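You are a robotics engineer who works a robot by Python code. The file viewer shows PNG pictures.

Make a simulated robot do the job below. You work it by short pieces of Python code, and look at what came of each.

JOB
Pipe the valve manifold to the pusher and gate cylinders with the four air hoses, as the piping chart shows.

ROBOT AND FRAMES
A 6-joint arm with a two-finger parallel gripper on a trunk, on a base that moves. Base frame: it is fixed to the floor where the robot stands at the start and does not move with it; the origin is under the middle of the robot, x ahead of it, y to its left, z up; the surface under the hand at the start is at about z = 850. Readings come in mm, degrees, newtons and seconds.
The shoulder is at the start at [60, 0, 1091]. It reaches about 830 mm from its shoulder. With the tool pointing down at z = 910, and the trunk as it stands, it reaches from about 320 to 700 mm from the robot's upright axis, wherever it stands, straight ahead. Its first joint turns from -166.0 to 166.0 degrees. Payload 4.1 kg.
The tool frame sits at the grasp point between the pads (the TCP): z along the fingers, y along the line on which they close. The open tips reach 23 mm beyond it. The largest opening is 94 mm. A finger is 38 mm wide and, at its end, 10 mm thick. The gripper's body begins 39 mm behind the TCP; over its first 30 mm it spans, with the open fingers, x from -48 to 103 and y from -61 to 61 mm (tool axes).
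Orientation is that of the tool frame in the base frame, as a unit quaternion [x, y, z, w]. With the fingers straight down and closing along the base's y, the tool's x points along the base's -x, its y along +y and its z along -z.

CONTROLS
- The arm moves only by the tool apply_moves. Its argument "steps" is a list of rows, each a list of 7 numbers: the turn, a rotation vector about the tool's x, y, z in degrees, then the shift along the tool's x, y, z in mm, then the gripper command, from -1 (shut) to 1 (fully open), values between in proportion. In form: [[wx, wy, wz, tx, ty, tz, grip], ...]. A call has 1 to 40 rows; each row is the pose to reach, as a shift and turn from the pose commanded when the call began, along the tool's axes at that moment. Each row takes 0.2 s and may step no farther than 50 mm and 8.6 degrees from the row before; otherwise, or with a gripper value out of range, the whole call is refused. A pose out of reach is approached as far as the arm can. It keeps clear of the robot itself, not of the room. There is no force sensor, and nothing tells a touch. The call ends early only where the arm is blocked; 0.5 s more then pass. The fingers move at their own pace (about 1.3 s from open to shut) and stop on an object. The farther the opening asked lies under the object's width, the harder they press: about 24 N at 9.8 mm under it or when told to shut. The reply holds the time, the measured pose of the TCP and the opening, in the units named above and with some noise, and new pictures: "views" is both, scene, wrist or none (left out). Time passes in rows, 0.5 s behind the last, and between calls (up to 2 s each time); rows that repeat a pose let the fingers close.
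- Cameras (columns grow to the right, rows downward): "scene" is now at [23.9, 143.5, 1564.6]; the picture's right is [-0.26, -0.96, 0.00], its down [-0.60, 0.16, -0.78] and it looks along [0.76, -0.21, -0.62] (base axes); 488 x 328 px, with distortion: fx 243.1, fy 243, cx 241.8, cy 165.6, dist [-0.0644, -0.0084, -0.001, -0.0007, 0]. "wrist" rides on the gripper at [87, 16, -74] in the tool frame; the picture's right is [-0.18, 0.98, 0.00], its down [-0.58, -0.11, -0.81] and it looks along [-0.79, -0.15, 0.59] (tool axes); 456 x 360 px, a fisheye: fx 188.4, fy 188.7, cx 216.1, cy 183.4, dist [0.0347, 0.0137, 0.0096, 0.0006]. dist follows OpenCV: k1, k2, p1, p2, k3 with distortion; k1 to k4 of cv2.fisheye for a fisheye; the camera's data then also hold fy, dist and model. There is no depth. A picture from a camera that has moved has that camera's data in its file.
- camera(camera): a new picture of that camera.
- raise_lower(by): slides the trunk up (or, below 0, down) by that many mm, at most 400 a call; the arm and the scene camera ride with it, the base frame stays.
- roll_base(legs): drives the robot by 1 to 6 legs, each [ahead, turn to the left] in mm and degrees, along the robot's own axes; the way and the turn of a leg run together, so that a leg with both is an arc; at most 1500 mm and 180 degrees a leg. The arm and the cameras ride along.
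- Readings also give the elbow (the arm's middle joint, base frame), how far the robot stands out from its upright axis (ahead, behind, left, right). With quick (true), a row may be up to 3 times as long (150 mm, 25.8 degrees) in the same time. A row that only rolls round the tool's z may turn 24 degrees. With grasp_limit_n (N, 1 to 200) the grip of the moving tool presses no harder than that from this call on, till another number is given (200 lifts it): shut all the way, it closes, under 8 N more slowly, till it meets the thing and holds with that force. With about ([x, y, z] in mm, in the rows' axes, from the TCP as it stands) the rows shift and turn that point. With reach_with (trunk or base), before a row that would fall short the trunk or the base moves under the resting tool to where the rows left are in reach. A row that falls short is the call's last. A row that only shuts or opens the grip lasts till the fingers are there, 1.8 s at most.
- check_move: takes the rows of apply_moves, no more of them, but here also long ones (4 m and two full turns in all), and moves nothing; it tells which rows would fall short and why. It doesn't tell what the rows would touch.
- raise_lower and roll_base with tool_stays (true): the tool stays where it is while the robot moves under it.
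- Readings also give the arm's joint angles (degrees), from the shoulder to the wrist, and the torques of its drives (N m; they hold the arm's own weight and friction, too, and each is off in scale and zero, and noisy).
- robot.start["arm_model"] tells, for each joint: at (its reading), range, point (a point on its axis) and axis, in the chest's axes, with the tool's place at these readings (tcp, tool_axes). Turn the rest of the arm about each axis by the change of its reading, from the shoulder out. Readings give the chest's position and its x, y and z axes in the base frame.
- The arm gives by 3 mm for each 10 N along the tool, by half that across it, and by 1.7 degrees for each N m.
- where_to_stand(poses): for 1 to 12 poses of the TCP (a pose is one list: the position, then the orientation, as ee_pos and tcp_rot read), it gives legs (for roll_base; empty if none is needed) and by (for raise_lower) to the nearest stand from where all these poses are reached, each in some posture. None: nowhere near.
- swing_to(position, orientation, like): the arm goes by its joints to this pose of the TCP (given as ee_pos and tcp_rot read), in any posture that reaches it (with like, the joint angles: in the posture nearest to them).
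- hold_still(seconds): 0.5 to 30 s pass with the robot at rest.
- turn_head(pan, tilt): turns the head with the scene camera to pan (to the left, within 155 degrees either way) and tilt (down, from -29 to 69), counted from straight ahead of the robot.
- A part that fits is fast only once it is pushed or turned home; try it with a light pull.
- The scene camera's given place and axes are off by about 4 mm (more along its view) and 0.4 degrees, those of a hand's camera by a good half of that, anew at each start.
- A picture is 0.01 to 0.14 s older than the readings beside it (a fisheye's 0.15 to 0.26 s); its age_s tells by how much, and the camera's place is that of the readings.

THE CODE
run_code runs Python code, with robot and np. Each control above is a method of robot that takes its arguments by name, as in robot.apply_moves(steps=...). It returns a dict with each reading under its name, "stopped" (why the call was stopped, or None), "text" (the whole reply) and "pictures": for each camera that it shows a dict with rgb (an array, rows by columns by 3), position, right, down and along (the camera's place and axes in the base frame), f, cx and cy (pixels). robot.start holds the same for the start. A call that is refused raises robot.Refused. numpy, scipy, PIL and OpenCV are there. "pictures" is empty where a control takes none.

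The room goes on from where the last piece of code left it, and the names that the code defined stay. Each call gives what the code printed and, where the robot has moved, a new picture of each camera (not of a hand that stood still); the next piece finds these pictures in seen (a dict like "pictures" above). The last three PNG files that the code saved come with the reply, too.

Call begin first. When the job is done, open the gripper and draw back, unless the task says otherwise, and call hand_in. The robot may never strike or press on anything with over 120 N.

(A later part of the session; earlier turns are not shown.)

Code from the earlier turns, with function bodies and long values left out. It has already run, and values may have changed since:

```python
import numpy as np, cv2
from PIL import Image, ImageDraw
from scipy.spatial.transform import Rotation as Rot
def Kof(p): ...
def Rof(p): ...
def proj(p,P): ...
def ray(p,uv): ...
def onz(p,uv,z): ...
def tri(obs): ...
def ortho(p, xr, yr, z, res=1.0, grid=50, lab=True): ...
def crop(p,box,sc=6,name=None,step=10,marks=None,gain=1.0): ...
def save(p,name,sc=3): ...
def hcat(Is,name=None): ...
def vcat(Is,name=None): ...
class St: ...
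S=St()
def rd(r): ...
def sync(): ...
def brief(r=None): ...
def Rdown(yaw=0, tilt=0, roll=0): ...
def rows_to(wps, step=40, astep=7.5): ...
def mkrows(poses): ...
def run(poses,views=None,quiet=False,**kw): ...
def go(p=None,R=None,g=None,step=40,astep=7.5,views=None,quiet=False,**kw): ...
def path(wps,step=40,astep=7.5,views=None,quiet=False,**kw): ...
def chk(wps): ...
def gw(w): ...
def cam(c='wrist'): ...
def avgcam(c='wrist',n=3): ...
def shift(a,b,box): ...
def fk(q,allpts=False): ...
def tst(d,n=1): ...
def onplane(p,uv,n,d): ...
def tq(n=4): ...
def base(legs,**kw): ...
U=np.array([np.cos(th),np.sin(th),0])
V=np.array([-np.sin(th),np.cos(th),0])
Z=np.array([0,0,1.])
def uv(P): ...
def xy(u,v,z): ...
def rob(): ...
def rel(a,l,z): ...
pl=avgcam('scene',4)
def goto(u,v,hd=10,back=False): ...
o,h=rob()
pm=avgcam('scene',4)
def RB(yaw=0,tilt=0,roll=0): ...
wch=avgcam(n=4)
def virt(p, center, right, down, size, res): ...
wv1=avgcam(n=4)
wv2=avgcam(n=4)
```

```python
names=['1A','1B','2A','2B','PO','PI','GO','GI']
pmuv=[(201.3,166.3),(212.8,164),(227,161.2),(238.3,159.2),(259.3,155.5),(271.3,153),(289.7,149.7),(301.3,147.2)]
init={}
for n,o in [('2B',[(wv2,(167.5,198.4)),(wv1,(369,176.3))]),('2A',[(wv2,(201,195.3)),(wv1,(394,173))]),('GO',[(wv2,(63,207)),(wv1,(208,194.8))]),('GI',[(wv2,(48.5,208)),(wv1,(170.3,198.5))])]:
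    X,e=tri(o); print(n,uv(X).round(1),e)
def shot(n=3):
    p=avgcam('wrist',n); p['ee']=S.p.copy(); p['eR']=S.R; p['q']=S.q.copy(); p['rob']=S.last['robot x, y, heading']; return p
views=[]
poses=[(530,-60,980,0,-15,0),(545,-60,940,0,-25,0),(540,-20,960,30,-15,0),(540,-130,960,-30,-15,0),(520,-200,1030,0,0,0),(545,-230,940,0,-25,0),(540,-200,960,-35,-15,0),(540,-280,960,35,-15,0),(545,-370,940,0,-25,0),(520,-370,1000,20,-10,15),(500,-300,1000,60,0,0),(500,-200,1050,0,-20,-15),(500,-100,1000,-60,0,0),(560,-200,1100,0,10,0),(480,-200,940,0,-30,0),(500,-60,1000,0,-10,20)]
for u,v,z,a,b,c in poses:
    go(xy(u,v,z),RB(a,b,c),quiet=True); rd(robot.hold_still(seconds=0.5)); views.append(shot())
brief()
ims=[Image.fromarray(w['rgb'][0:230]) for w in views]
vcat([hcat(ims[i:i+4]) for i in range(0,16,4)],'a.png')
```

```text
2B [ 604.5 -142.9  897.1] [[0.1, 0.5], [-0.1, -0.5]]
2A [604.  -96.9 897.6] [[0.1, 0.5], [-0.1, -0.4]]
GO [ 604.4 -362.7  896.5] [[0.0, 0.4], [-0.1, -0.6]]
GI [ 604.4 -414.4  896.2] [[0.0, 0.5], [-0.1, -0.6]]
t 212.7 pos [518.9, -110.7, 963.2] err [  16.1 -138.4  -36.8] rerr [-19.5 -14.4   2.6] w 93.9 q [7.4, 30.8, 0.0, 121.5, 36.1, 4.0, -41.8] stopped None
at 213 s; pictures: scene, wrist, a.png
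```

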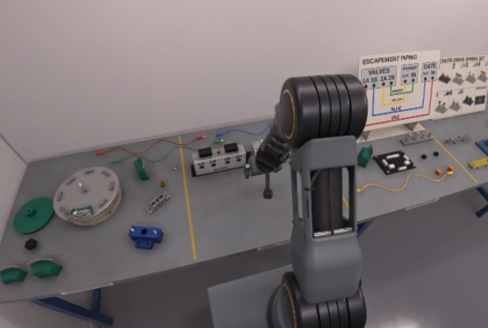

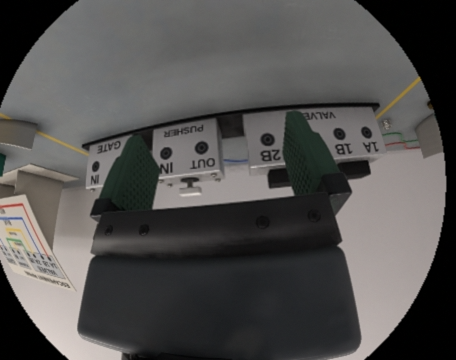

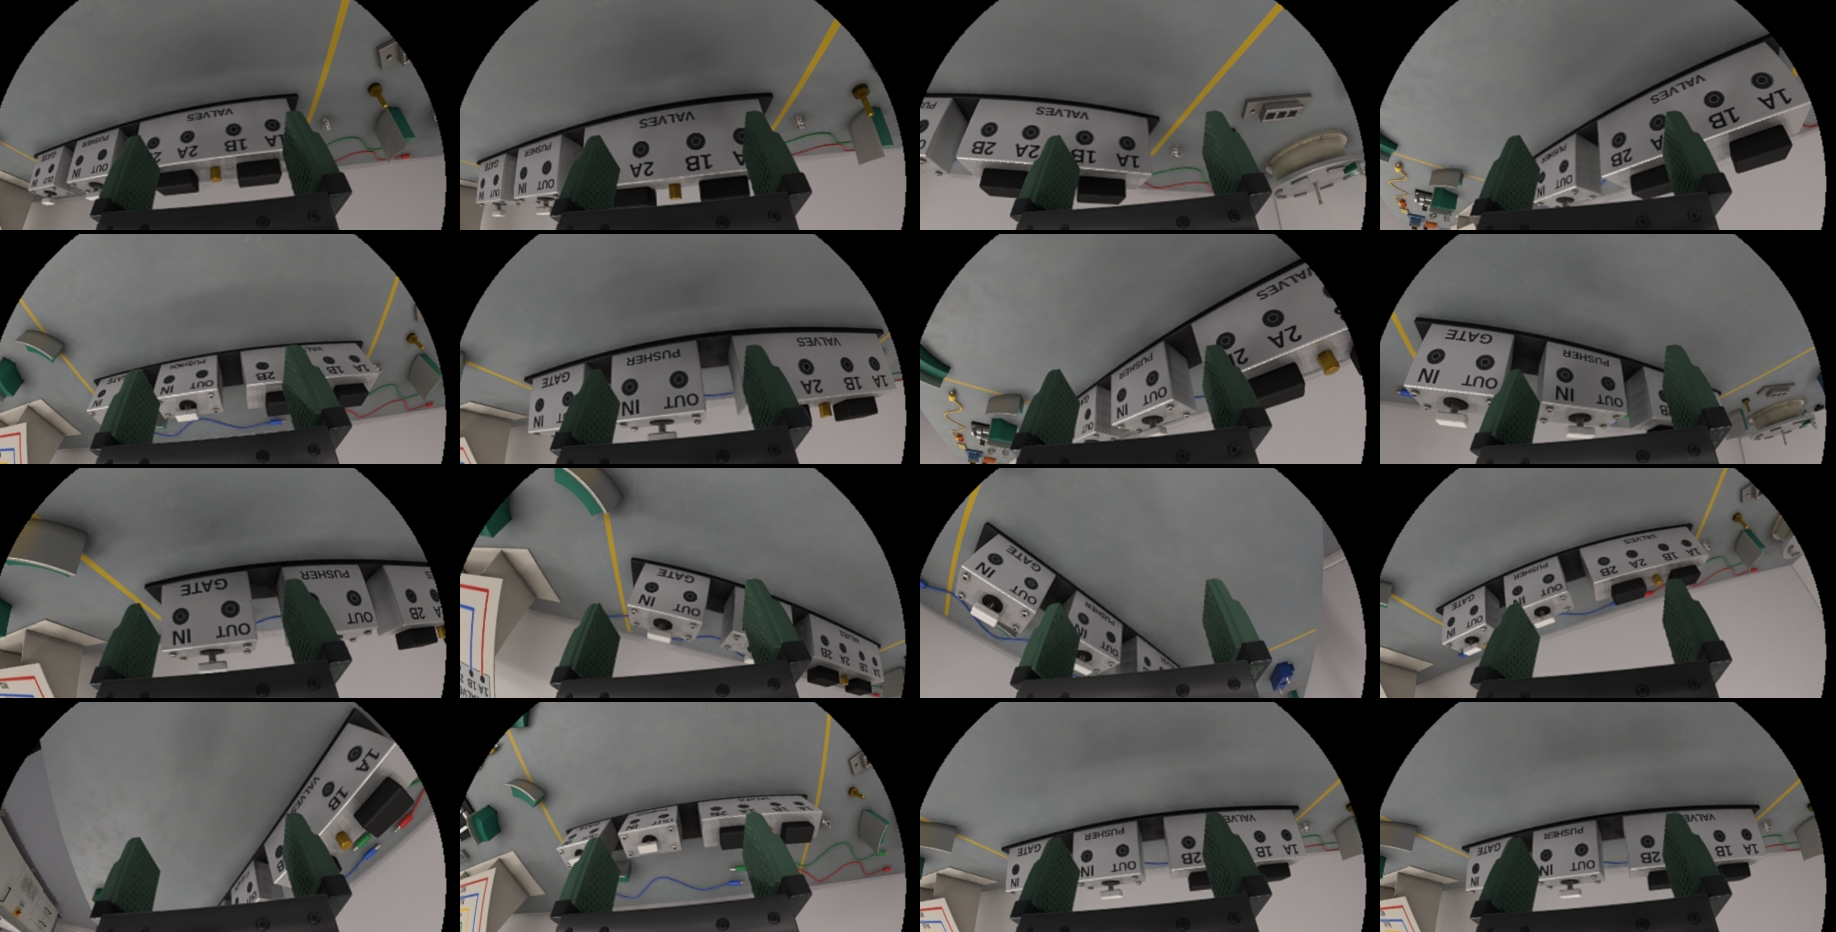

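```python
print(S.last['text'])
sync()
_run=run
def run(poses,views=None,quiet=False,**kw):
    i=0
    while i<len(poses):
        n=min(40,len(poses)-i)
        while n>1 and max((S.cR.inv()*q[1]).magnitude() for q in poses[i:i+n])>np.radians(170): n-=1
        ch=poses[i:i+n]; i+=n
        a=dict(steps=mkrows(ch)); a.update(kw)
        if views and i>=len(poses): a['views']=views
        r=rd(robot.apply_moves(**a)); S.cp,S.cR,S.grip=ch[-1][0].copy(),ch[-1][1],ch[-1][2]
        extra=[l for l in r['text'].split('\n') if l.split(':')[0] not in ('time_s','ee_pos','tcp_rot','grip_width','joint angles','joint torques','elbow','trunk travel left (down, up)','robot x, y, heading','stands out','chest position','chest axes','head pan, tilt')]
        if extra: print('NOTE',extra)
        if r['stopped'] or np.linalg.norm(S.p-S.cp)>14 or (S.cR.inv()*S.R).magnitude()>np.radians(3):
            brief(r); sync(); raise RuntimeError('stopped/short')
    if not quiet: brief(r)
    return r
chk([(xy(500,-200,1050),RB(0))])
go(xy(500,-200,1050),RB(0),step=20,astep=4)
# nominal camera in tool frame
offs=[]; rots=[]
for w in views:
    offs.append(w['eR'].inv().apply(w['position']-w['ee'])); rots.append(w['eR'].inv()*Rot.from_matrix(Rof(w).T))
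print(np.mean(offs,0),np.std(offs,0)); CT=np.mean(offs,0); CR=Rot.concatenate(rots).mean(); print(CR.as_matrix().T.round(4), np.std([(CR.inv()*r).as_rotvec(degrees=True) for r in rots],0))
```

```text
time_s: 212.7
ee_pos: [518.9, -110.7, 963.2]
tcp_rot: [-0.084, 0.974, 0.015, 0.212]
grip_width: 93.9
joint angles: [7.4, 30.8, 0.0, 121.5, 36.1, 4.0, -41.8]
joint torques: [0.35, -15.53, -0.62, -5.55, 0.12, -0.29, -0.08]
elbow: [256.6, -132.4, 1406.9]
trunk travel left (down, up): [-586.0, 4.0]
robot x, y, heading: [8.8, -157.2, 10.7]
stands out: [538.0, 264.0, 274.0, 268.0]
chest position: [7.2, -155.9, 1156.0]
chest axes: [[0.9819, 0.1896, 0.0], [-0.1896, 0.9819, 0.0], [0.0, 0.0, 1.0]]
head pan, tilt: [-14.9, 50.1]
every row is in reach
NOTE ["joints allow a turn about the tool's z of: [170.0, -160.0]"]
t 214.5 pos [526.5, -106.0, 1050.5] err [-0.6  4.1  0.5] rerr [ 0.1  0.4 -0.2] w 93.9 q [6.0, 28.4, 0.0, 101.0, -0.2, 51.1, -5.1] stopped None
[ 87.40161149  16.75762312 -74.44029801] [1.18312499 0.97980549 1.04467906]
[[-1.844e-01  9.828e-01  1.000e-04]
 [-5.818e-01 -1.091e-01 -8.060e-01]
 [-7.922e-01 -1.487e-01  5.919e-01]] [0.07606147 0.0955611  0.08160481]
at 215 s; pictures: scene, wrist
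```

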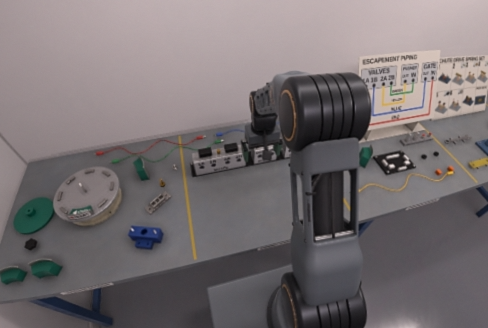

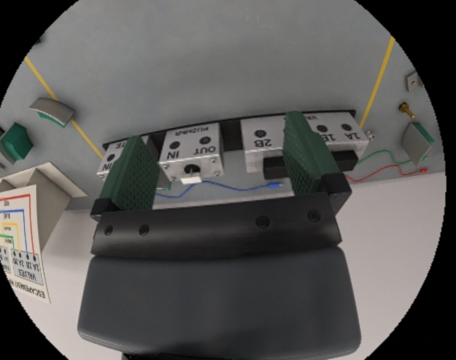

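```python
from scipy.optimize import least_squares
from scipy import ndimage as ndi
PV=dict(zip(names,[14,-32,-97,-143,-232,-284,-362.7,-414.4]))
X=uv(onplane(wv2,[(283,187),(246,191)],U,604.3)); PV['1A'],PV['1B']=X[:,1]
X=uv(onplane(wv1,[(273.3,188)],U,604.3)); PV['PI']=X[0,1]; PV['PO']=X[0,1]+52
PORT={n:xy(604.3,PV[n],897) for n in names}; print(PV)
def rect(p,c,ax1,ax2,half,res,fl=True):
    a=np.arange(-half,half+1e-6,res); A,B=np.meshgrid(a,a)
    P=np.array(c)+A.reshape(-1,1)*ax1+B.reshape(-1,1)*ax2
    q=proj(p,P).astype(np.float32).reshape(A.shape+(2,))
    return cv2.remap(p['rgb'].astype(np.float32),q[...,0],q[...,1],cv2.INTER_LINEAR),A,B,q
def detport(p,c,dbg=False):
    c=np.array(c,float)
    for it in range(2):
        im,A,B,q=rect(p,c,-V,-Z,15,0.25)
        if q.min()<2 or q[...,0].max()>453 or q[...,1].max()>215: return None
        g=im.mean(2); rr=np.hypot(A,B)
        hi=np.percentile(g,80); lo=np.percentile(g[rr<9],15)
        if hi-lo<30: return None
        m=ndi.binary_fill_holes(g<(hi+lo)/2); lab,n=ndi.label(m)
        l=lab[rr<5]; l=l[l>0]
        if len(l)==0: return None
        m=lab==np.bincount(l).argmax()
        cs=max(cv2.findContours(m.astype(np.uint8),cv2.RETR_EXTERNAL,cv2.CHAIN_APPROX_NONE)[0],key=len)[:,0,:]*0.25-15
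        a,b=A[m].mean(),B[m].mean(); r=np.hypot(cs[:,0]-a,cs[:,1]-b)
        c=c-a*V-b*Z
    if not(7<r.mean()<10.5) or r.std()>0.45: return None
    return proj(p,c)[0],r.mean(),r.std(),c
obs=[]
for i,w in enumerate(views):
    s=''
    for j,n in enumerate(names):
        d=detport(w,PORT[n])
        if d: obs.append((i,j,d[0])); s+=' %s:r%.1f/%.2f(%.1f,%.1f)'%(n,d[1],d[2],*(uv(d[3]-PORT[n])[1:]))
    print(i,s)
print(len(obs))
```

```text
{'1A': np.float64(4.751507552443662), '1B': np.float64(-40.85029476243111), '2A': -97, '2B': -143, 'PO': np.float64(-228.82429561575333), 'PI': np.float64(-280.82429561575333), 'GO': -362.7, 'GI': -414.4}
0  1A:r9.0/0.11(-6.9,-2.2) 1B:r9.0/0.08(-7.2,-2.1) 2A:r9.0/0.12(-7.0,-2.1) PO:r8.9/0.11(-7.9,-2.4) PI:r8.9/0.10(-7.0,-2.3) GO:r8.7/0.18(-6.9,-2.3) GI:r8.7/0.14(-6.3,-2.5)
1  1B:r9.0/0.11(-6.0,-0.6) 2A:r9.0/0.15(-6.0,-0.6) PO:r9.0/0.10(-7.5,-0.9) PI:r8.9/0.16(-6.8,-0.9) GO:r8.9/0.24(-7.1,-1.1) GI:r8.7/0.14(-6.9,-1.2)
2  1A:r9.0/0.10(-6.1,-0.6) 1B:r9.0/0.11(-6.4,-0.5) 2A:r9.0/0.08(-6.0,-0.3) 2B:r9.0/0.08(-5.8,-0.2)
3  1A:r9.1/0.09(-2.3,-0.6) 1B:r9.1/0.09(-2.7,-0.8) 2B:r9.1/0.08(-3.2,-1.5) PO:r9.1/0.14(-4.9,-1.9)
4  1A:r8.9/0.19(-5.0,-1.8) 1B:r8.9/0.16(-5.1,-1.8) 2B:r8.9/0.23(-4.6,-2.0) PO:r8.9/0.16(-5.5,-2.2) PI:r8.9/0.15(-4.5,-2.5) GI:r8.9/0.20(-3.9,-2.9)
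5  1A:r9.0/0.10(-0.7,0.2) 1B:r9.0/0.11(-1.1,0.1) 2A:r9.0/0.08(-1.1,0.1) PO:r9.1/0.11(-2.6,-0.0) PI:r9.1/0.10(-1.8,-0.1) GI:r9.0/0.12(-2.1,-0.2)
6  2A:r9.2/0.09(-2.4,-1.5) PO:r9.2/0.16(-5.5,-2.5) PI:r9.2/0.12(-5.8,-2.8) GO:r9.2/0.26(-7.1,-3.3)
7  PO:r8.9/0.14(-3.4,0.4) PI:r9.1/0.12(-1.8,0.5) GO:r9.0/0.09(-1.1,0.6) GI:r9.0/0.09(-0.3,0.8)
8  2B:r9.0/0.11(1.3,-2.2) PO:r9.0/0.10(0.2,-2.2) GO:r9.1/0.10(1.0,-2.3) GI:r9.1/0.14(1.4,-2.3)
9  1A:r8.7/0.15(-2.0,0.5) 1B:r8.7/0.14(-1.7,0.4) 2A:r8.9/0.13(-1.1,0.3) 2B:r8.9/0.10(-0.6,0.2) GO:r9.0/0.13(1.1,-0.3) GI:r8.9/0.16(1.9,-0.4)
10  2B:r8.6/0.15(-7.7,1.9) PO:r8.8/0.12(-6.7,1.9) PI:r8.9/0.10(-4.5,2.0) GO:r8.9/0.10(-2.6,2.0) GI:r8.8/0.10(-1.1,2.1)
11  1A:r8.9/0.11(-3.5,-2.5) 1B:r8.9/0.13(-3.7,-2.6) 2A:r8.9/0.12(-3.7,-2.6) 2B:r9.0/0.11(-3.7,-2.5) PO:r9.0/0.11(-4.7,-2.6) PI:r9.0/0.11(-3.9,-2.8) GO:r8.8/0.15(-3.8,-2.8) GI:r8.9/0.12(-3.4,-2.8)
12  1A:r9.0/0.09(-3.0,-0.9) 1B:r9.0/0.10(-3.4,-1.5) PO:r9.1/0.27(-5.8,-3.9)
13  2A:r9.0/0.38(-3.2,-6.3) 2B:r9.0/0.37(-3.6,-7.0) PO:r8.8/0.36(-6.1,-7.7) PI:r9.0/0.30(-6.3,-8.4) GO:r9.0/0.36(-8.2,-8.8)
14  1A:r8.9/0.12(-2.5,-1.6) 1B:r9.0/0.12(-2.7,-1.6) 2B:r9.0/0.11(-2.6,-1.7) PO:r9.0/0.15(-3.5,-2.0) PI:r8.9/0.15(-2.6,-1.9) GI:r8.8/0.19(-1.5,-2.3)
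15  1A:r8.9/0.12(-5.0,-0.4) 1B:r8.9/0.10(-5.1,-0.4) 2B:r9.0/0.10(-4.6,-0.6) PO:r9.0/0.12(-5.2,-0.6) PI:r9.0/0.14(-4.2,-0.7) GI:r8.8/0.19(-3.3,-1.0)
84
at 215 s; pictures: none, as the robot has not moved
```

```python
def mkcam(pos,R,like=None):
    like=like or views[0]; M=R.as_matrix().T
    p={k:like[k] for k in ('rgb','f','fy','cx','cy','dist','model')}; p.update(position=np.array(pos),right=M[0],down=M[1],along=M[2]); return p
nv=len(views)
for w in views: w['Rc']=Rot.from_matrix(Rof(w).T)
def unpack(x):
    o=x[0:3]; yaw=x[3]; vs=np.r_[0,x[4:11]]; dC=x[11:14]; dR=x[14:17]
    d=Rot.from_euler('z',yaw,degrees=True).apply(V)
    Pp=o+vs[:,None]*d
    return Pp,dC,dR,x[17:].reshape(nv,6)
def resid(x):
    Pp,dC,dR,e=unpack(x); out=[]
    for i,w in enumerate(views):
        js=[(j,q) for ii,j,q in obs if ii==i]
        c=mkcam(w['position']+w['eR'].apply(dC)+e[i,:3],Rot.from_rotvec(e[i,3:],degrees=True)*w['Rc']*Rot.from_rotvec(dR,degrees=True))
        out.append(((proj(c,Pp[[j for j,q in js]])-np.array([q for j,q in js]))/0.1).ravel())
    out+= [e[:,:3].ravel()/1.5,e[:,3:].ravel()/0.12,dC/2.5,dR/0.4]
    return np.concatenate(out)
x0=np.r_[PORT['1A'],0,[PV[n]-PV['1A'] for n in names[1:]],np.zeros(6),np.zeros(nv*6)]
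sol=least_squares(resid,x0,loss='soft_l1'); Pp,dC,dR,e=unpack(sol.x)
cov=np.linalg.inv(sol.jac.T@sol.jac); sd=np.sqrt(np.diag(cov))
print('rms px',np.sqrt(np.mean((resid(sol.x)[:2*len(obs)]*0.1)**2)))
print(uv(Pp).round(2),sol.x[3:11].round(2),sd[:11].round(2)); print('dC',dC.round(2),sd[11:14].round(2),'dR',dR.round(2),sd[14:17].round(2))
for i,w in enumerate(views):
    pos=w['position']+e[i,:3]; R=Rot.from_rotvec(e[i,3:],degrees=True)*w['Rc']*CR.inv(); tcp=pos-R.apply(CT)
    Pf,Qf=fk(w['q']); Rb=Rot.from_euler('z',10.8,degrees=True); Pf=Rb.apply(Pf)+[7.1,-156,1156]
    print(i,'cam',uv(e[i,:3]).round(1),e[i,3:].round(2),'ee',uv(tcp-w['ee']).round(1),'fk',uv(tcp-Pf).round(1),(R*(Rb*Rot.from_matrix(Qf)).inv()).as_rotvec(degrees=True).round(2),'cmd',uv(tcp-w['cp']).round(1))
```

```text
rms px 0.026825075161234783
[[ 6.0419e+02 -2.2000e-01  8.9814e+02]
 [ 6.0411e+02 -4.5340e+01  8.9814e+02]
 [ 6.0400e+02 -1.0042e+02  8.9814e+02]
 [ 6.0391e+02 -1.4553e+02  8.9814e+02]
 [ 6.0375e+02 -2.3071e+02  8.9814e+02]
 [ 6.0365e+02 -2.8072e+02  8.9814e+02]
 [ 6.0350e+02 -3.6064e+02  8.9814e+02]
 [ 6.0340e+02 -4.1063e+02  8.9814e+02]] [-1.1000e-01 -4.5120e+01 -1.0020e+02 -1.4531e+02 -2.3049e+02 -2.8050e+02
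 -3.6042e+02 -4.1041e+02] [1.05 1.23 1.95 0.16 0.23 0.49 0.67 1.01 1.2  1.52 1.74]
dC [-1.91  1.26  1.85] [1.19 1.06 1.81] dR [-0.36  0.1   0.04] [0.09 0.15 0.08]
0 cam [-0.7  1.2  1.3] [ 0.03 -0.01 -0.05] ee [0.1 0.3 0.6] fk [0.4 0.2 0.3] [-0.02 -0.08  0.19] cmd [-0.   1.6  2.5]
1 cam [-0.2  0.1  0.1] [-0.02 -0.   -0.01] ee [-0.6 -0.4 -0.2] fk [0.5 1.  0.4] [ 0.04 -0.17  0.14] cmd [0.8 0.4 1.1]
2 cam [-0.  -0.8  0.4] [ 0.03 -0.   -0.08] ee [1.  1.3 0.2] fk [ 0.2  1.4 -0.3] [-0.02  0.03  0.08] cmd [0.6 1.9 1.6]
3 cam [-0.3 -1.1  0.1] [-0.01  0.    0.01] ee [-0.5  0.1 -0.3] fk [ 0.2 -0.3 -0.1] [-0.04 -0.09  0.11] cmd [0.8 0.6 0.1]
4 cam [-0.7  1.   0.5] [0.02 0.01 0.  ] ee [ 0.4  0.7 -0.5] fk [ 0.8  0.6 -0.1] [ 0.01 -0.13  0.16] cmd [ 0.3  2.4 -0.8]
5 cam [ 0.6 -1.2 -0.8] [ 0.01  0.01 -0.02] ee [-1.2 -0.6  0.4] fk [-0.  -0.1 -0.7] [-0.03 -0.    0.08] cmd [ 1.4  0.9 -1.3]
6 cam [ 1.1  0.3 -0.4] [-0.01 -0.01  0.01] ee [-1.  -0.9  0.4] fk [ 0.1 -0.3 -0.1] [-0.04  0.02  0.15] cmd [0.1 1.9 0.7]
7 cam [-0.2 -0.5 -0.6] [0.03 0.02 0.03] ee [-0.2  0.7  0. ] fk [ 0.9  0.8 -0.5] [0.01 0.07 0.24] cmd [ 2.  -0.1 -0.4]
8 cam [ 0.4 -0.6  1.2] [ 0.04 -0.01 -0.04] ee [ 0.  -1.   0.1] fk [ 0.8 -0.1 -0.3] [-0.01 -0.01  0.13] cmd [ 0.1 -0.   2. ]
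9 cam [-0.2 -0.9 -0.6] [-0.07  0.   -0.06] ee [ 0.3  1.1 -1. ] fk [ 1.1  0.9 -0.5] [ 0.03 -0.    0.14] cmd [0.7 2.9 1.7]
10 cam [-0.7  1.2 -0. ] [-0.03  0.01  0.06] ee [-0.2  1.7 -0.5] fk [ 0.7  1.3 -0.2] [0.07 0.01 0.19] cmd [ 1.2  1.7 -0. ]
11 cam [ 0.3  0.2 -0.8] [0.04 0.02 0.05] ee [-1.4 -0.   0.1] fk [-0.3 -0.1 -0.5] [ 0.06 -0.01  0.09] cmd [-0.6  0.9  0.6]
12 cam [-0.3  0.1  0.4] [-0.06 -0.01  0.09] ee [ 0.7 -2.  -1.4] fk [-0.6 -0.1 -0.6] [-0.05 -0.03  0.15] cmd [-2.4 -0.2  0.1]
13 cam [ 0.3  0.3 -0.9] [0.06 0.01 0.07] ee [-0.9 -0.4  1. ] fk [ 1.1  0.  -0.4] [ 0.03 -0.08  0.06] cmd [-0.4  2.2  0.1]
14 cam [ 0.5 -0.3  0.6] [-0.05 -0.03 -0.1 ] ee [ 0.3 -0.7 -0.7] fk [ 0.4 -0.1  0.1] [ 0.   -0.09  0.07] cmd [10.2 -0.7 22.5]
15 cam [-0.   1.  -0.3] [0.   0.01 0.  ] ee [-1.1  0.7  0.3] fk [0.1 0.3 0.2] [-0.05  0.    0.17] cmd [  -9.3 -138.4  -36.5]
at 215 s; pictures: none, as the robot has not moved
```

```python
CT2=CT+dC; CR2=CR*Rot.from_rotvec(dR,degrees=True)
th=np.radians(9.89); U=np.array([np.cos(th),np.sin(th),0]); V=np.array([-np.sin(th),np.cos(th),0])
def RB(yaw=0,tilt=0,roll=0): return Rdown(9.89+yaw,tilt,roll)
offs=[0,-45,-100,-145,-230,-280,-360,-410]
o1=np.mean(Pp-np.outer(offs,V),0); PORT={n:o1+V*d for n,d in zip(names,offs)}; print(uv(o1))
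cv_=[]
for i,w in enumerate(views):
    cv_.append(mkcam(w['position']+w['eR'].apply(dC)+e[i,:3],Rot.from_rotvec(e[i,3:],degrees=True)*w['Rc']*Rot.from_rotvec(dR,degrees=True),w))
Is=[]
for i,n in [(1,'1B'),(1,'2A'),(5,'PO'),(8,'GO'),(3,'1B'),(6,'2A'),(7,'GO'),(2,'1B')]:
    im,A,B,q=rect(cv_[i],PORT[n],-V,-Z,12,0.06); I=Image.fromarray(np.clip(im*2.6,0,255).astype(np.uint8)); d=ImageDraw.Draw(I)
    for t in range(-10,11,2): d.line([(200+t/0.06,0),(200+t/0.06,8)],fill='red'); d.line([(0,200+t/0.06),(8,200+t/0.06)],fill='red')
    Is.append(I)
vcat([hcat(Is[:4]),hcat(Is[4:])],'a.png')
def face(p,du,v0,v1,res=0.25):
    a=np.arange(v0,v1,-res); b=np.arange(990,840,-res); A,B=np.meshgrid(a,b)
    P=(uv(o1)[0]+du)*U+A.reshape(-1,1)*V+B.reshape(-1,1)*Z
    q=proj(p,P).astype(np.float32).reshape(A.shape+(2,)); I=Image.fromarray(cv2.remap(p['rgb'],q[...,0],q[...,1],cv2.INTER_CUBIC)); d=ImageDraw.Draw(I,'RGBA')
    for z in range(850,990,10): d.line([(0,(990-z)/res),(I.width,(990-z)/res)],fill=(255,255,0,50)); d.text((0,(990-z)/res),str(z),fill='yellow')
    return I
vcat([face(cv_[1],0,50,-440),face(cv_[8],0,50,-440)],'b.png')
crop(cv_[5],(140,90,420,220),7,'c.png',10,gain=1.4)
```

```text
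[6.04190623e+02 6.32610738e-01 8.98144648e+02]
at 215 s; pictures: a.png, b.png, c.png
```

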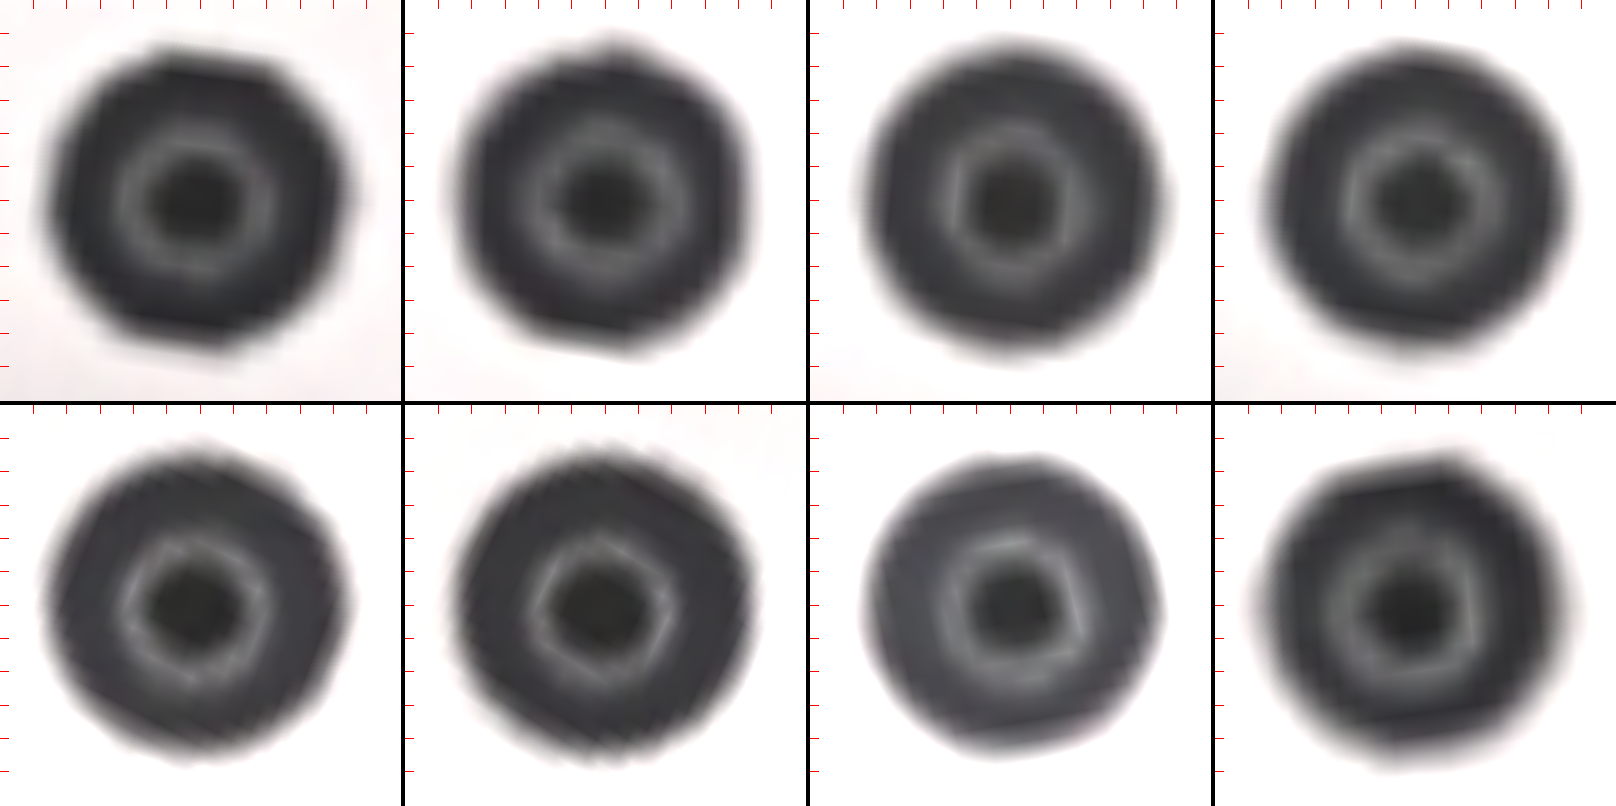

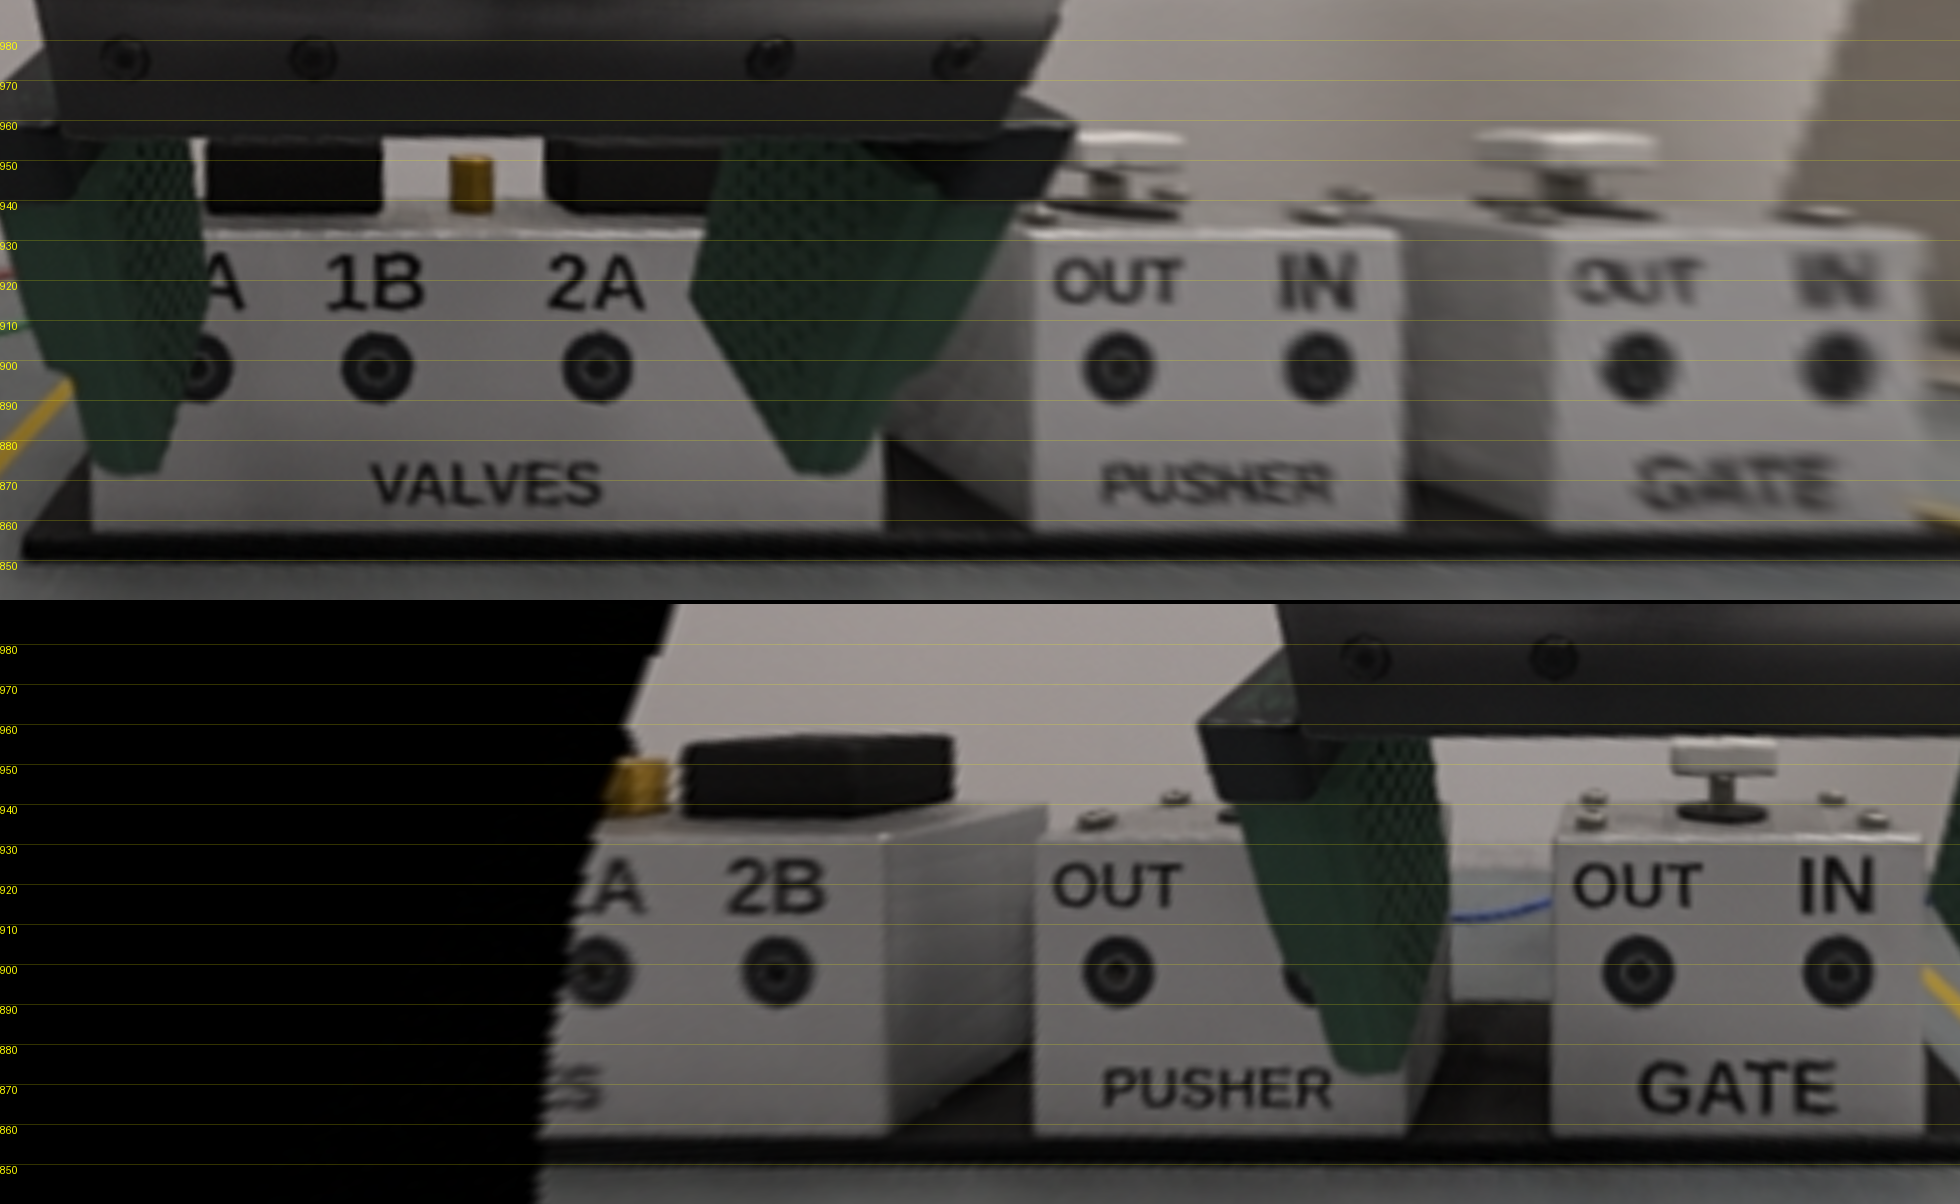

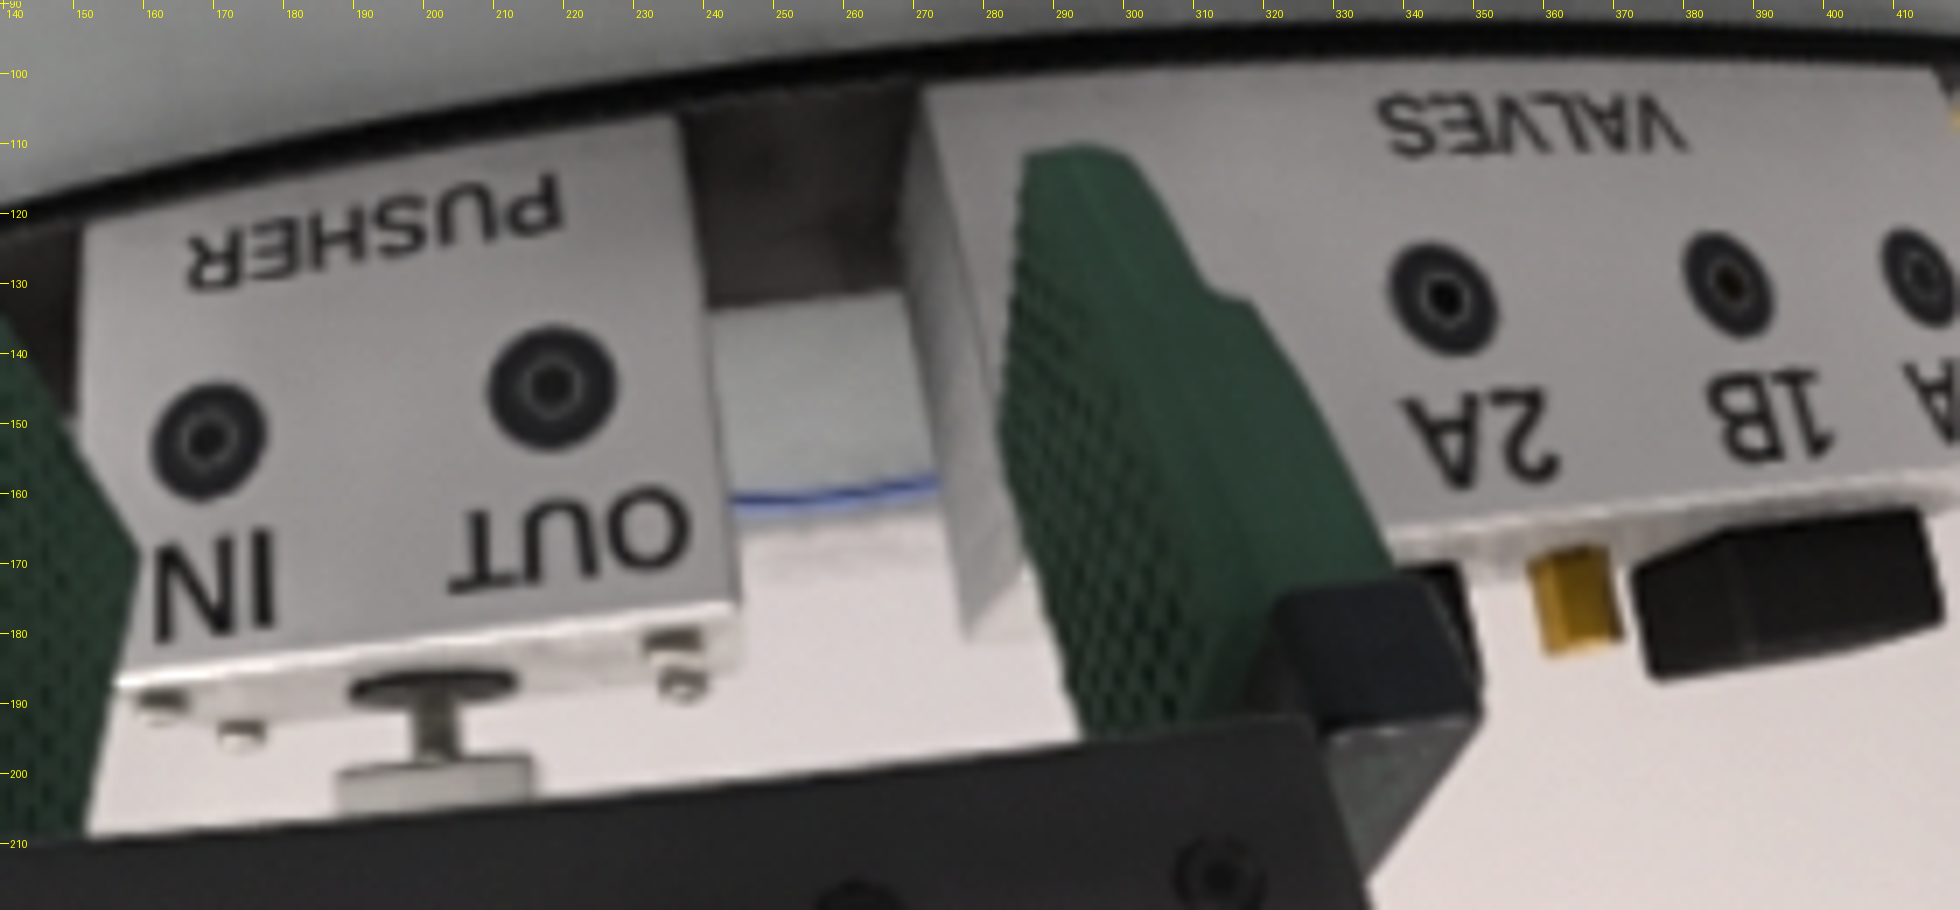

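```python
def fkpose():
    # TCP from joint angles and chest estimate
    Pf,Qf=fk(S.q); return S.Rb.apply(Pf)+S.chest, S.Rb*Rot.from_matrix(Qf)
S.Rb=Rot.from_euler('z',10.8+0.13,degrees=True); S.chest=np.array([7.1,-156,1156])+xy(0.4,-0.6,-0.2)
def shot(n=3):
    p=avgcam('wrist',n); p['ee']=S.p.copy(); p['eR']=S.R; p['q']=S.q.copy()
    P,R=fkpose(); c=mkcam(P+R.apply(CT2),R*CR2,p); c.update(tcp=P,tR=R,raw=p,cp=S.cp.copy(),cR=S.cR,w=S.w); return c
def orthoB(p,ur,vr,z,res=0.5,grid=20,gain=1.0):
    us=np.arange(ur[1],ur[0],-res); vs=np.arange(vr[1],vr[0],-res); Vv,Uu=np.meshgrid(vs,us)
    P=Uu.reshape(-1,1)*U+Vv.reshape(-1,1)*V+z*Z
    q=proj(p,P).astype(np.float32).reshape(Uu.shape+(2,)); im=cv2.remap(p['rgb'],q[...,0],q[...,1],cv2.INTER_CUBIC)
    I=Image.fromarray(np.clip(im*gain,0,255).astype(np.uint8)); d=ImageDraw.Draw(I,'RGBA')
    if grid:
        for x in np.arange(np.ceil(ur[0]/grid)*grid,ur[1],grid):
            t=(ur[1]-x)/res; d.line([(0,t),(I.width,t)],fill=(255,255,255,45)); d.text((2,t),'%g'%x,fill=(255,255,0,255))
        for y in np.arange(np.ceil(vr[0]/grid)*grid,vr[1],grid):
            t=(vr[1]-y)/res; d.line([(t,0),(t,I.height)],fill=(255,255,255,45)); d.text((t+1,2),'%g'%y,fill=(255,255,0,255))
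    return I
chk([(xy(400,-720,1030),RB(-80)),(xy(380,-560,1000),RB(0)),(xy(380,-560,930),RB(90))])
go(xy(400,-560,1050),RB(-40),quiet=True); go(xy(370,-740,1030),RB(-80)); rd(robot.hold_still(seconds=0.5)); y1=shot()
go(xy(400,-560,1030),RB(0),quiet=True); go(xy(400,-550,930),RB(0),step=20); rd(robot.hold_still(seconds=0.5)); y2=shot()
go(xy(380,-555,930),RB(90)); rd(robot.hold_still(seconds=0.5)); y3=shot()
orthoB(y1,(250,550),(-1100,-650),856,0.33,50).save('a.png')
hcat([orthoB(y2,(345,415),(-600,-510),857,0.1,10,1.3),orthoB(y3,(345,415),(-600,-510),857,0.1,10,1.3)],'b.png')
```

```text
would fall short: row 4, 5 (row 4: the arm is stretched; short by 23.0 mm and 3.0 degrees; another posture of the arm reaches the last pose; with reach_with the robot looks for a place from which the rows are in reach)
NOTE ["joints allow a turn about the tool's z of: [180.0, -160.0]"]
NOTE ['out of reach, approached as far as the arm can: row 6 (row 6: the arm is stretched; short by 25.0 mm and 6.0 degrees)', "joints allow a turn about the tool's z of: [150.0, -180.0]"]
t 218.7 pos [494.0, -634.0, 1034.0] err [ 2.4 31.5  4. ] rerr [ 0.3  0.1 -5.3] w 93.9 q [59.7, 79.8, 0.0, 11.2, -0.2, 89.1, 15.9] stopped None
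Traceback (most recent call last):
  File "code34", line 20, in <module>
    go(xy(400,-560,1050),RB(-40),quiet=True); go(xy(370,-740,1030),RB(-80)); rd(robot.hold_still(seconds=0.5)); y1=shot()
                                              ~~^^^^^^^^^^^^^^^^^^^^^^^^^^^
  File "code30", line 16, in run
    brief(r); sync(); raise RuntimeError('stopped/short')
                      ^^^^^^^^^^^^^^^^^^^^^^^^^^^^^^^^^^^
RuntimeError: stopped/short
at 219 s; pictures: scene, wrist
```

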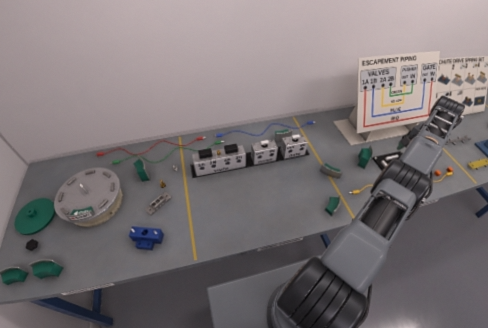

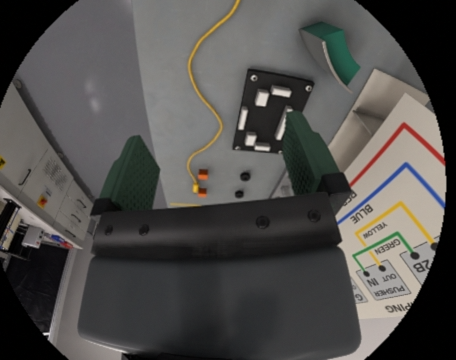

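```python
rd(robot.hold_still(seconds=0.5)); y1=shot()
orthoB(y1,(250,550),(-1100,-650),856,0.33,50).save('a.png')
go(xy(400,-560,1030),RB(0),quiet=True); go(xy(390,-550,940),RB(0),step=20); rd(robot.hold_still(seconds=0.5)); y2=shot()
go(xy(380,-555,940),RB(90)); rd(robot.hold_still(seconds=0.5)); y3=shot()
hcat([orthoB(y2,(345,415),(-600,-510),857,0.1,10,1.3),orthoB(y3,(345,415),(-600,-510),857,0.1,10,1.3)],'b.png')
```

```text
NOTE ["joints allow a turn about the tool's z of: [220.0, -120.0]"]
NOTE ["joints allow a turn about the tool's z of: [220.0, -120.0]"]
t 224.0 pos [477.1, -475.8, 937.1] err [-1.6 -1.  -2.9] rerr [ 0.2 -0.2 -0.3] w 93.9 q [49.8, 51.0, 0.0, 85.0, 0.0, 43.7, -49.1] stopped None
NOTE ["joints allow a turn about the tool's z of: [310.0, -30.0]"]
t 227.3 pos [467.8, -485.1, 937.4] err [-1.9 -3.6 -2.6] rerr [-0.1 -0.2 -0.7] w 93.9 q [51.2, 50.8, 0.0, 85.1, 0.1, 44.2, -140.9] stopped None
at 228 s; pictures: scene, wrist, a.png, b.png
```

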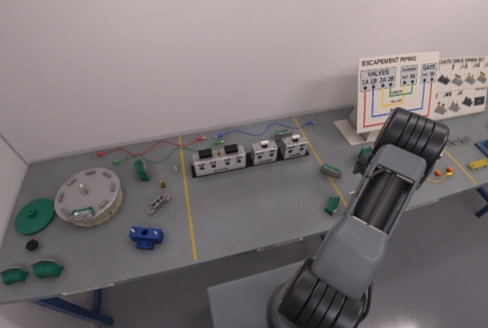

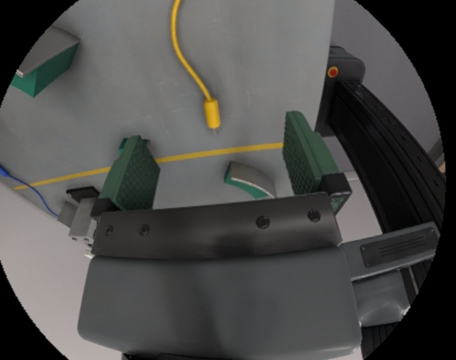

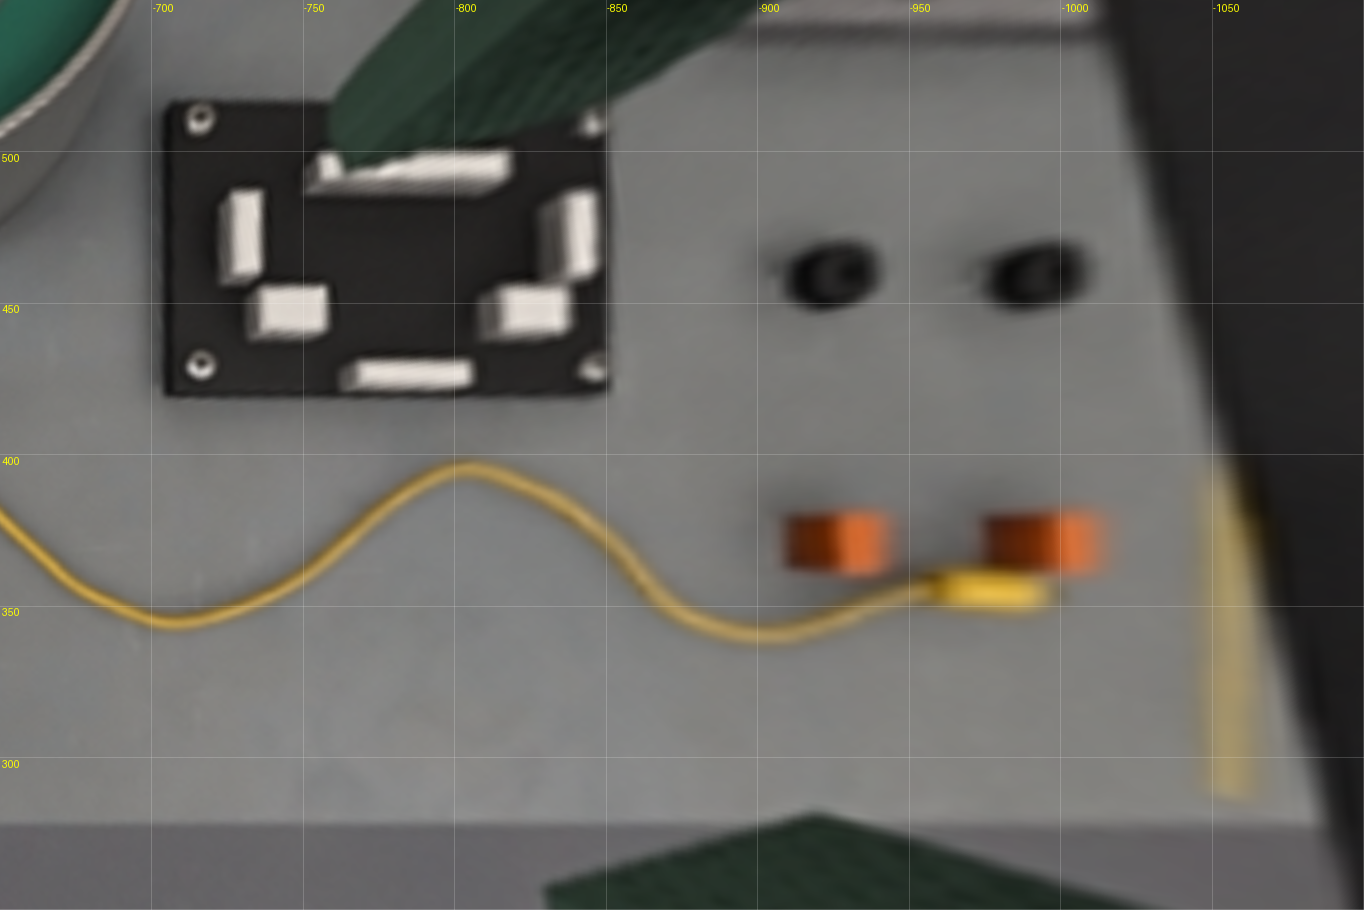

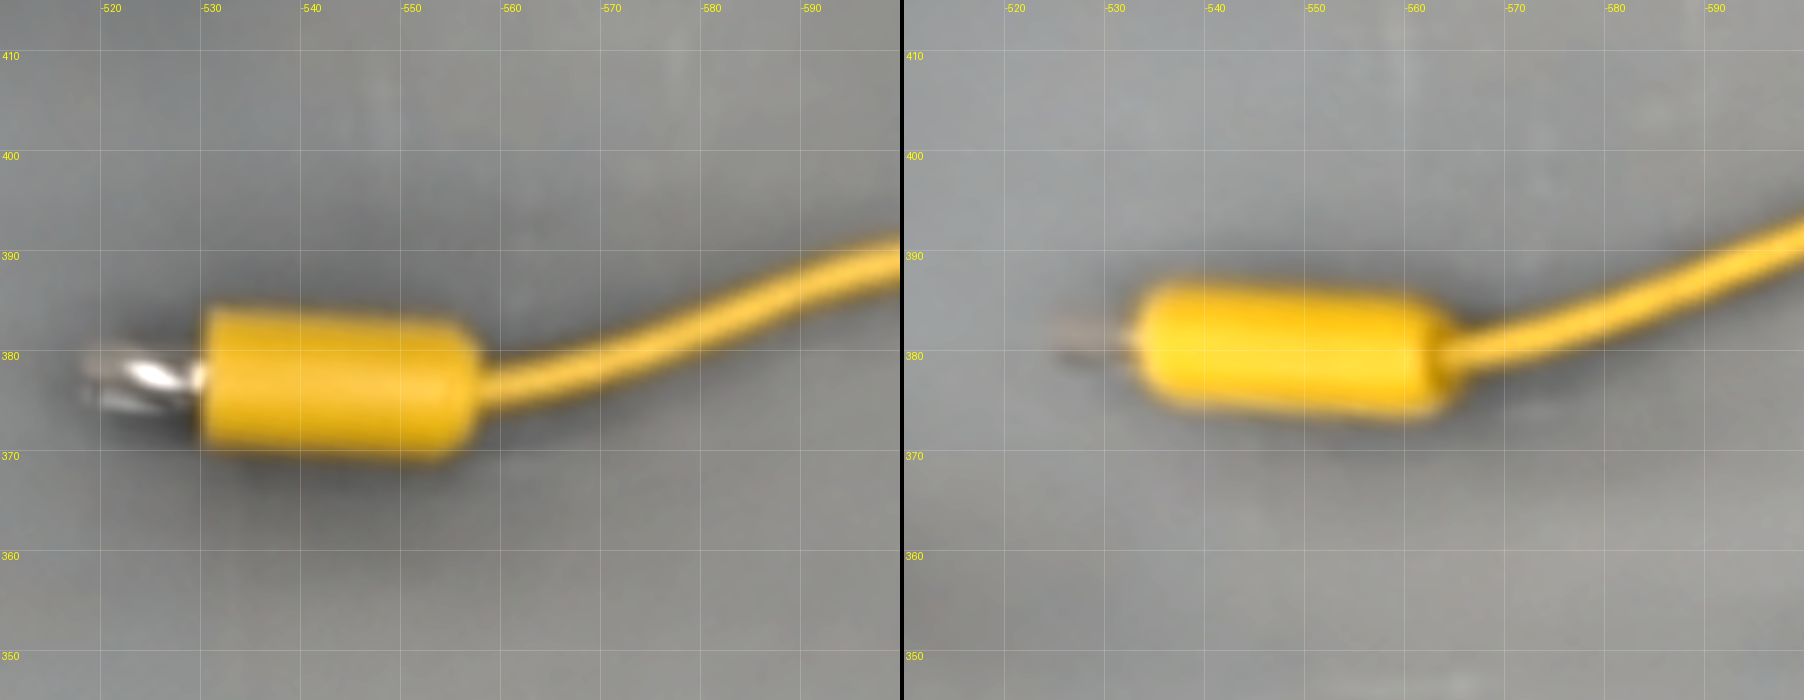

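```python
def tcam(p,ct=None,cr=None): return mkcam(CT2 if ct is None else ct,CR2 if cr is None else cr,p)
pts=np.array([[19,47,23],[-19,47,23],[19,-47,23],[-19,-47,23.]])
print('cal',proj(tcam(y2),pts).round(1)); print('nom',proj(tcam(y2,CT,CR),pts).round(1))
hcat([crop(y2,(270,100,330,180),12,None,10,proj(tcam(y2),pts),1.5),crop(y2,(115,120,175,200),12,None,10,proj(tcam(y2),pts),1.5)],'a.png')
for w in (y1,y2,y3): print(uv(w['tcp']-w['ee']).round(1), uv(w['position']-w['raw']['position']-w['tR'].apply(dC)).round(1),(w['tR']*w['eR'].inv()).as_rotvec(degrees=True).round(2))
# BA with FK priors
fks=[fk(w['q']) for w in views]
def resid2(x):
    Pp=x[0:3]+np.outer(offs,Rot.from_euler('z',x[3],degrees=True).apply(V)); dC=x[4:7]; dR=x[7:10]; e=x[10:].reshape(nv,6); out=[]
    for i,w in enumerate(views):
        js=[(j,q) for ii,j,q in obs if ii==i]
        P=S.Rb.apply(fks[i][0])+S.chest+e[i,:3]; R=Rot.from_rotvec(e[i,3:],degrees=True)*S.Rb*Rot.from_matrix(fks[i][1])
        c=mkcam(P+R.apply(CT+dC),R*CR*Rot.from_rotvec(dR,degrees=True))
        out.append(((proj(c,Pp[[j for j,q in js]])-np.array([q for j,q in js]))/0.04).ravel())
    out+= [e[:,:3].ravel()/0.35,e[:,3:].ravel()/0.05,dC/2.5,dR/0.4]
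    return np.concatenate(out)
s2=least_squares(resid2,np.r_[o1,0,dC,dR,np.zeros(nv*6)]); sd=np.sqrt(np.diag(np.linalg.inv(s2.jac.T@s2.jac)))
print(uv(s2.x[:3]).round(2),s2.x[3:10].round(2),sd[:10].round(2),2*s2.cost/(len(s2.fun)-len(s2.x)))
```

```text
cal [[283.3 113.3]
 [279.7 156.2]
 [139.4 136. ]
 [160.8 171. ]]
nom [[284.6 115.3]
 [281.  157.2]
 [143.3 137. ]
 [163.9 171.6]]
Traceback (most recent call last):
  File "code36", line 5, in <module>
    for w in (y1,y2,y3): print(uv(w['tcp']-w['ee']).round(1), uv(w['position']-w['raw']['position']-w['tR'].apply(dC)).round(1),(w['tR']*w['eR'].inv()).as_rotvec(degrees=True).round(2))
                                           ~^^^^^^
KeyError: 'ee'
at 228 s; pictures: a.png
```

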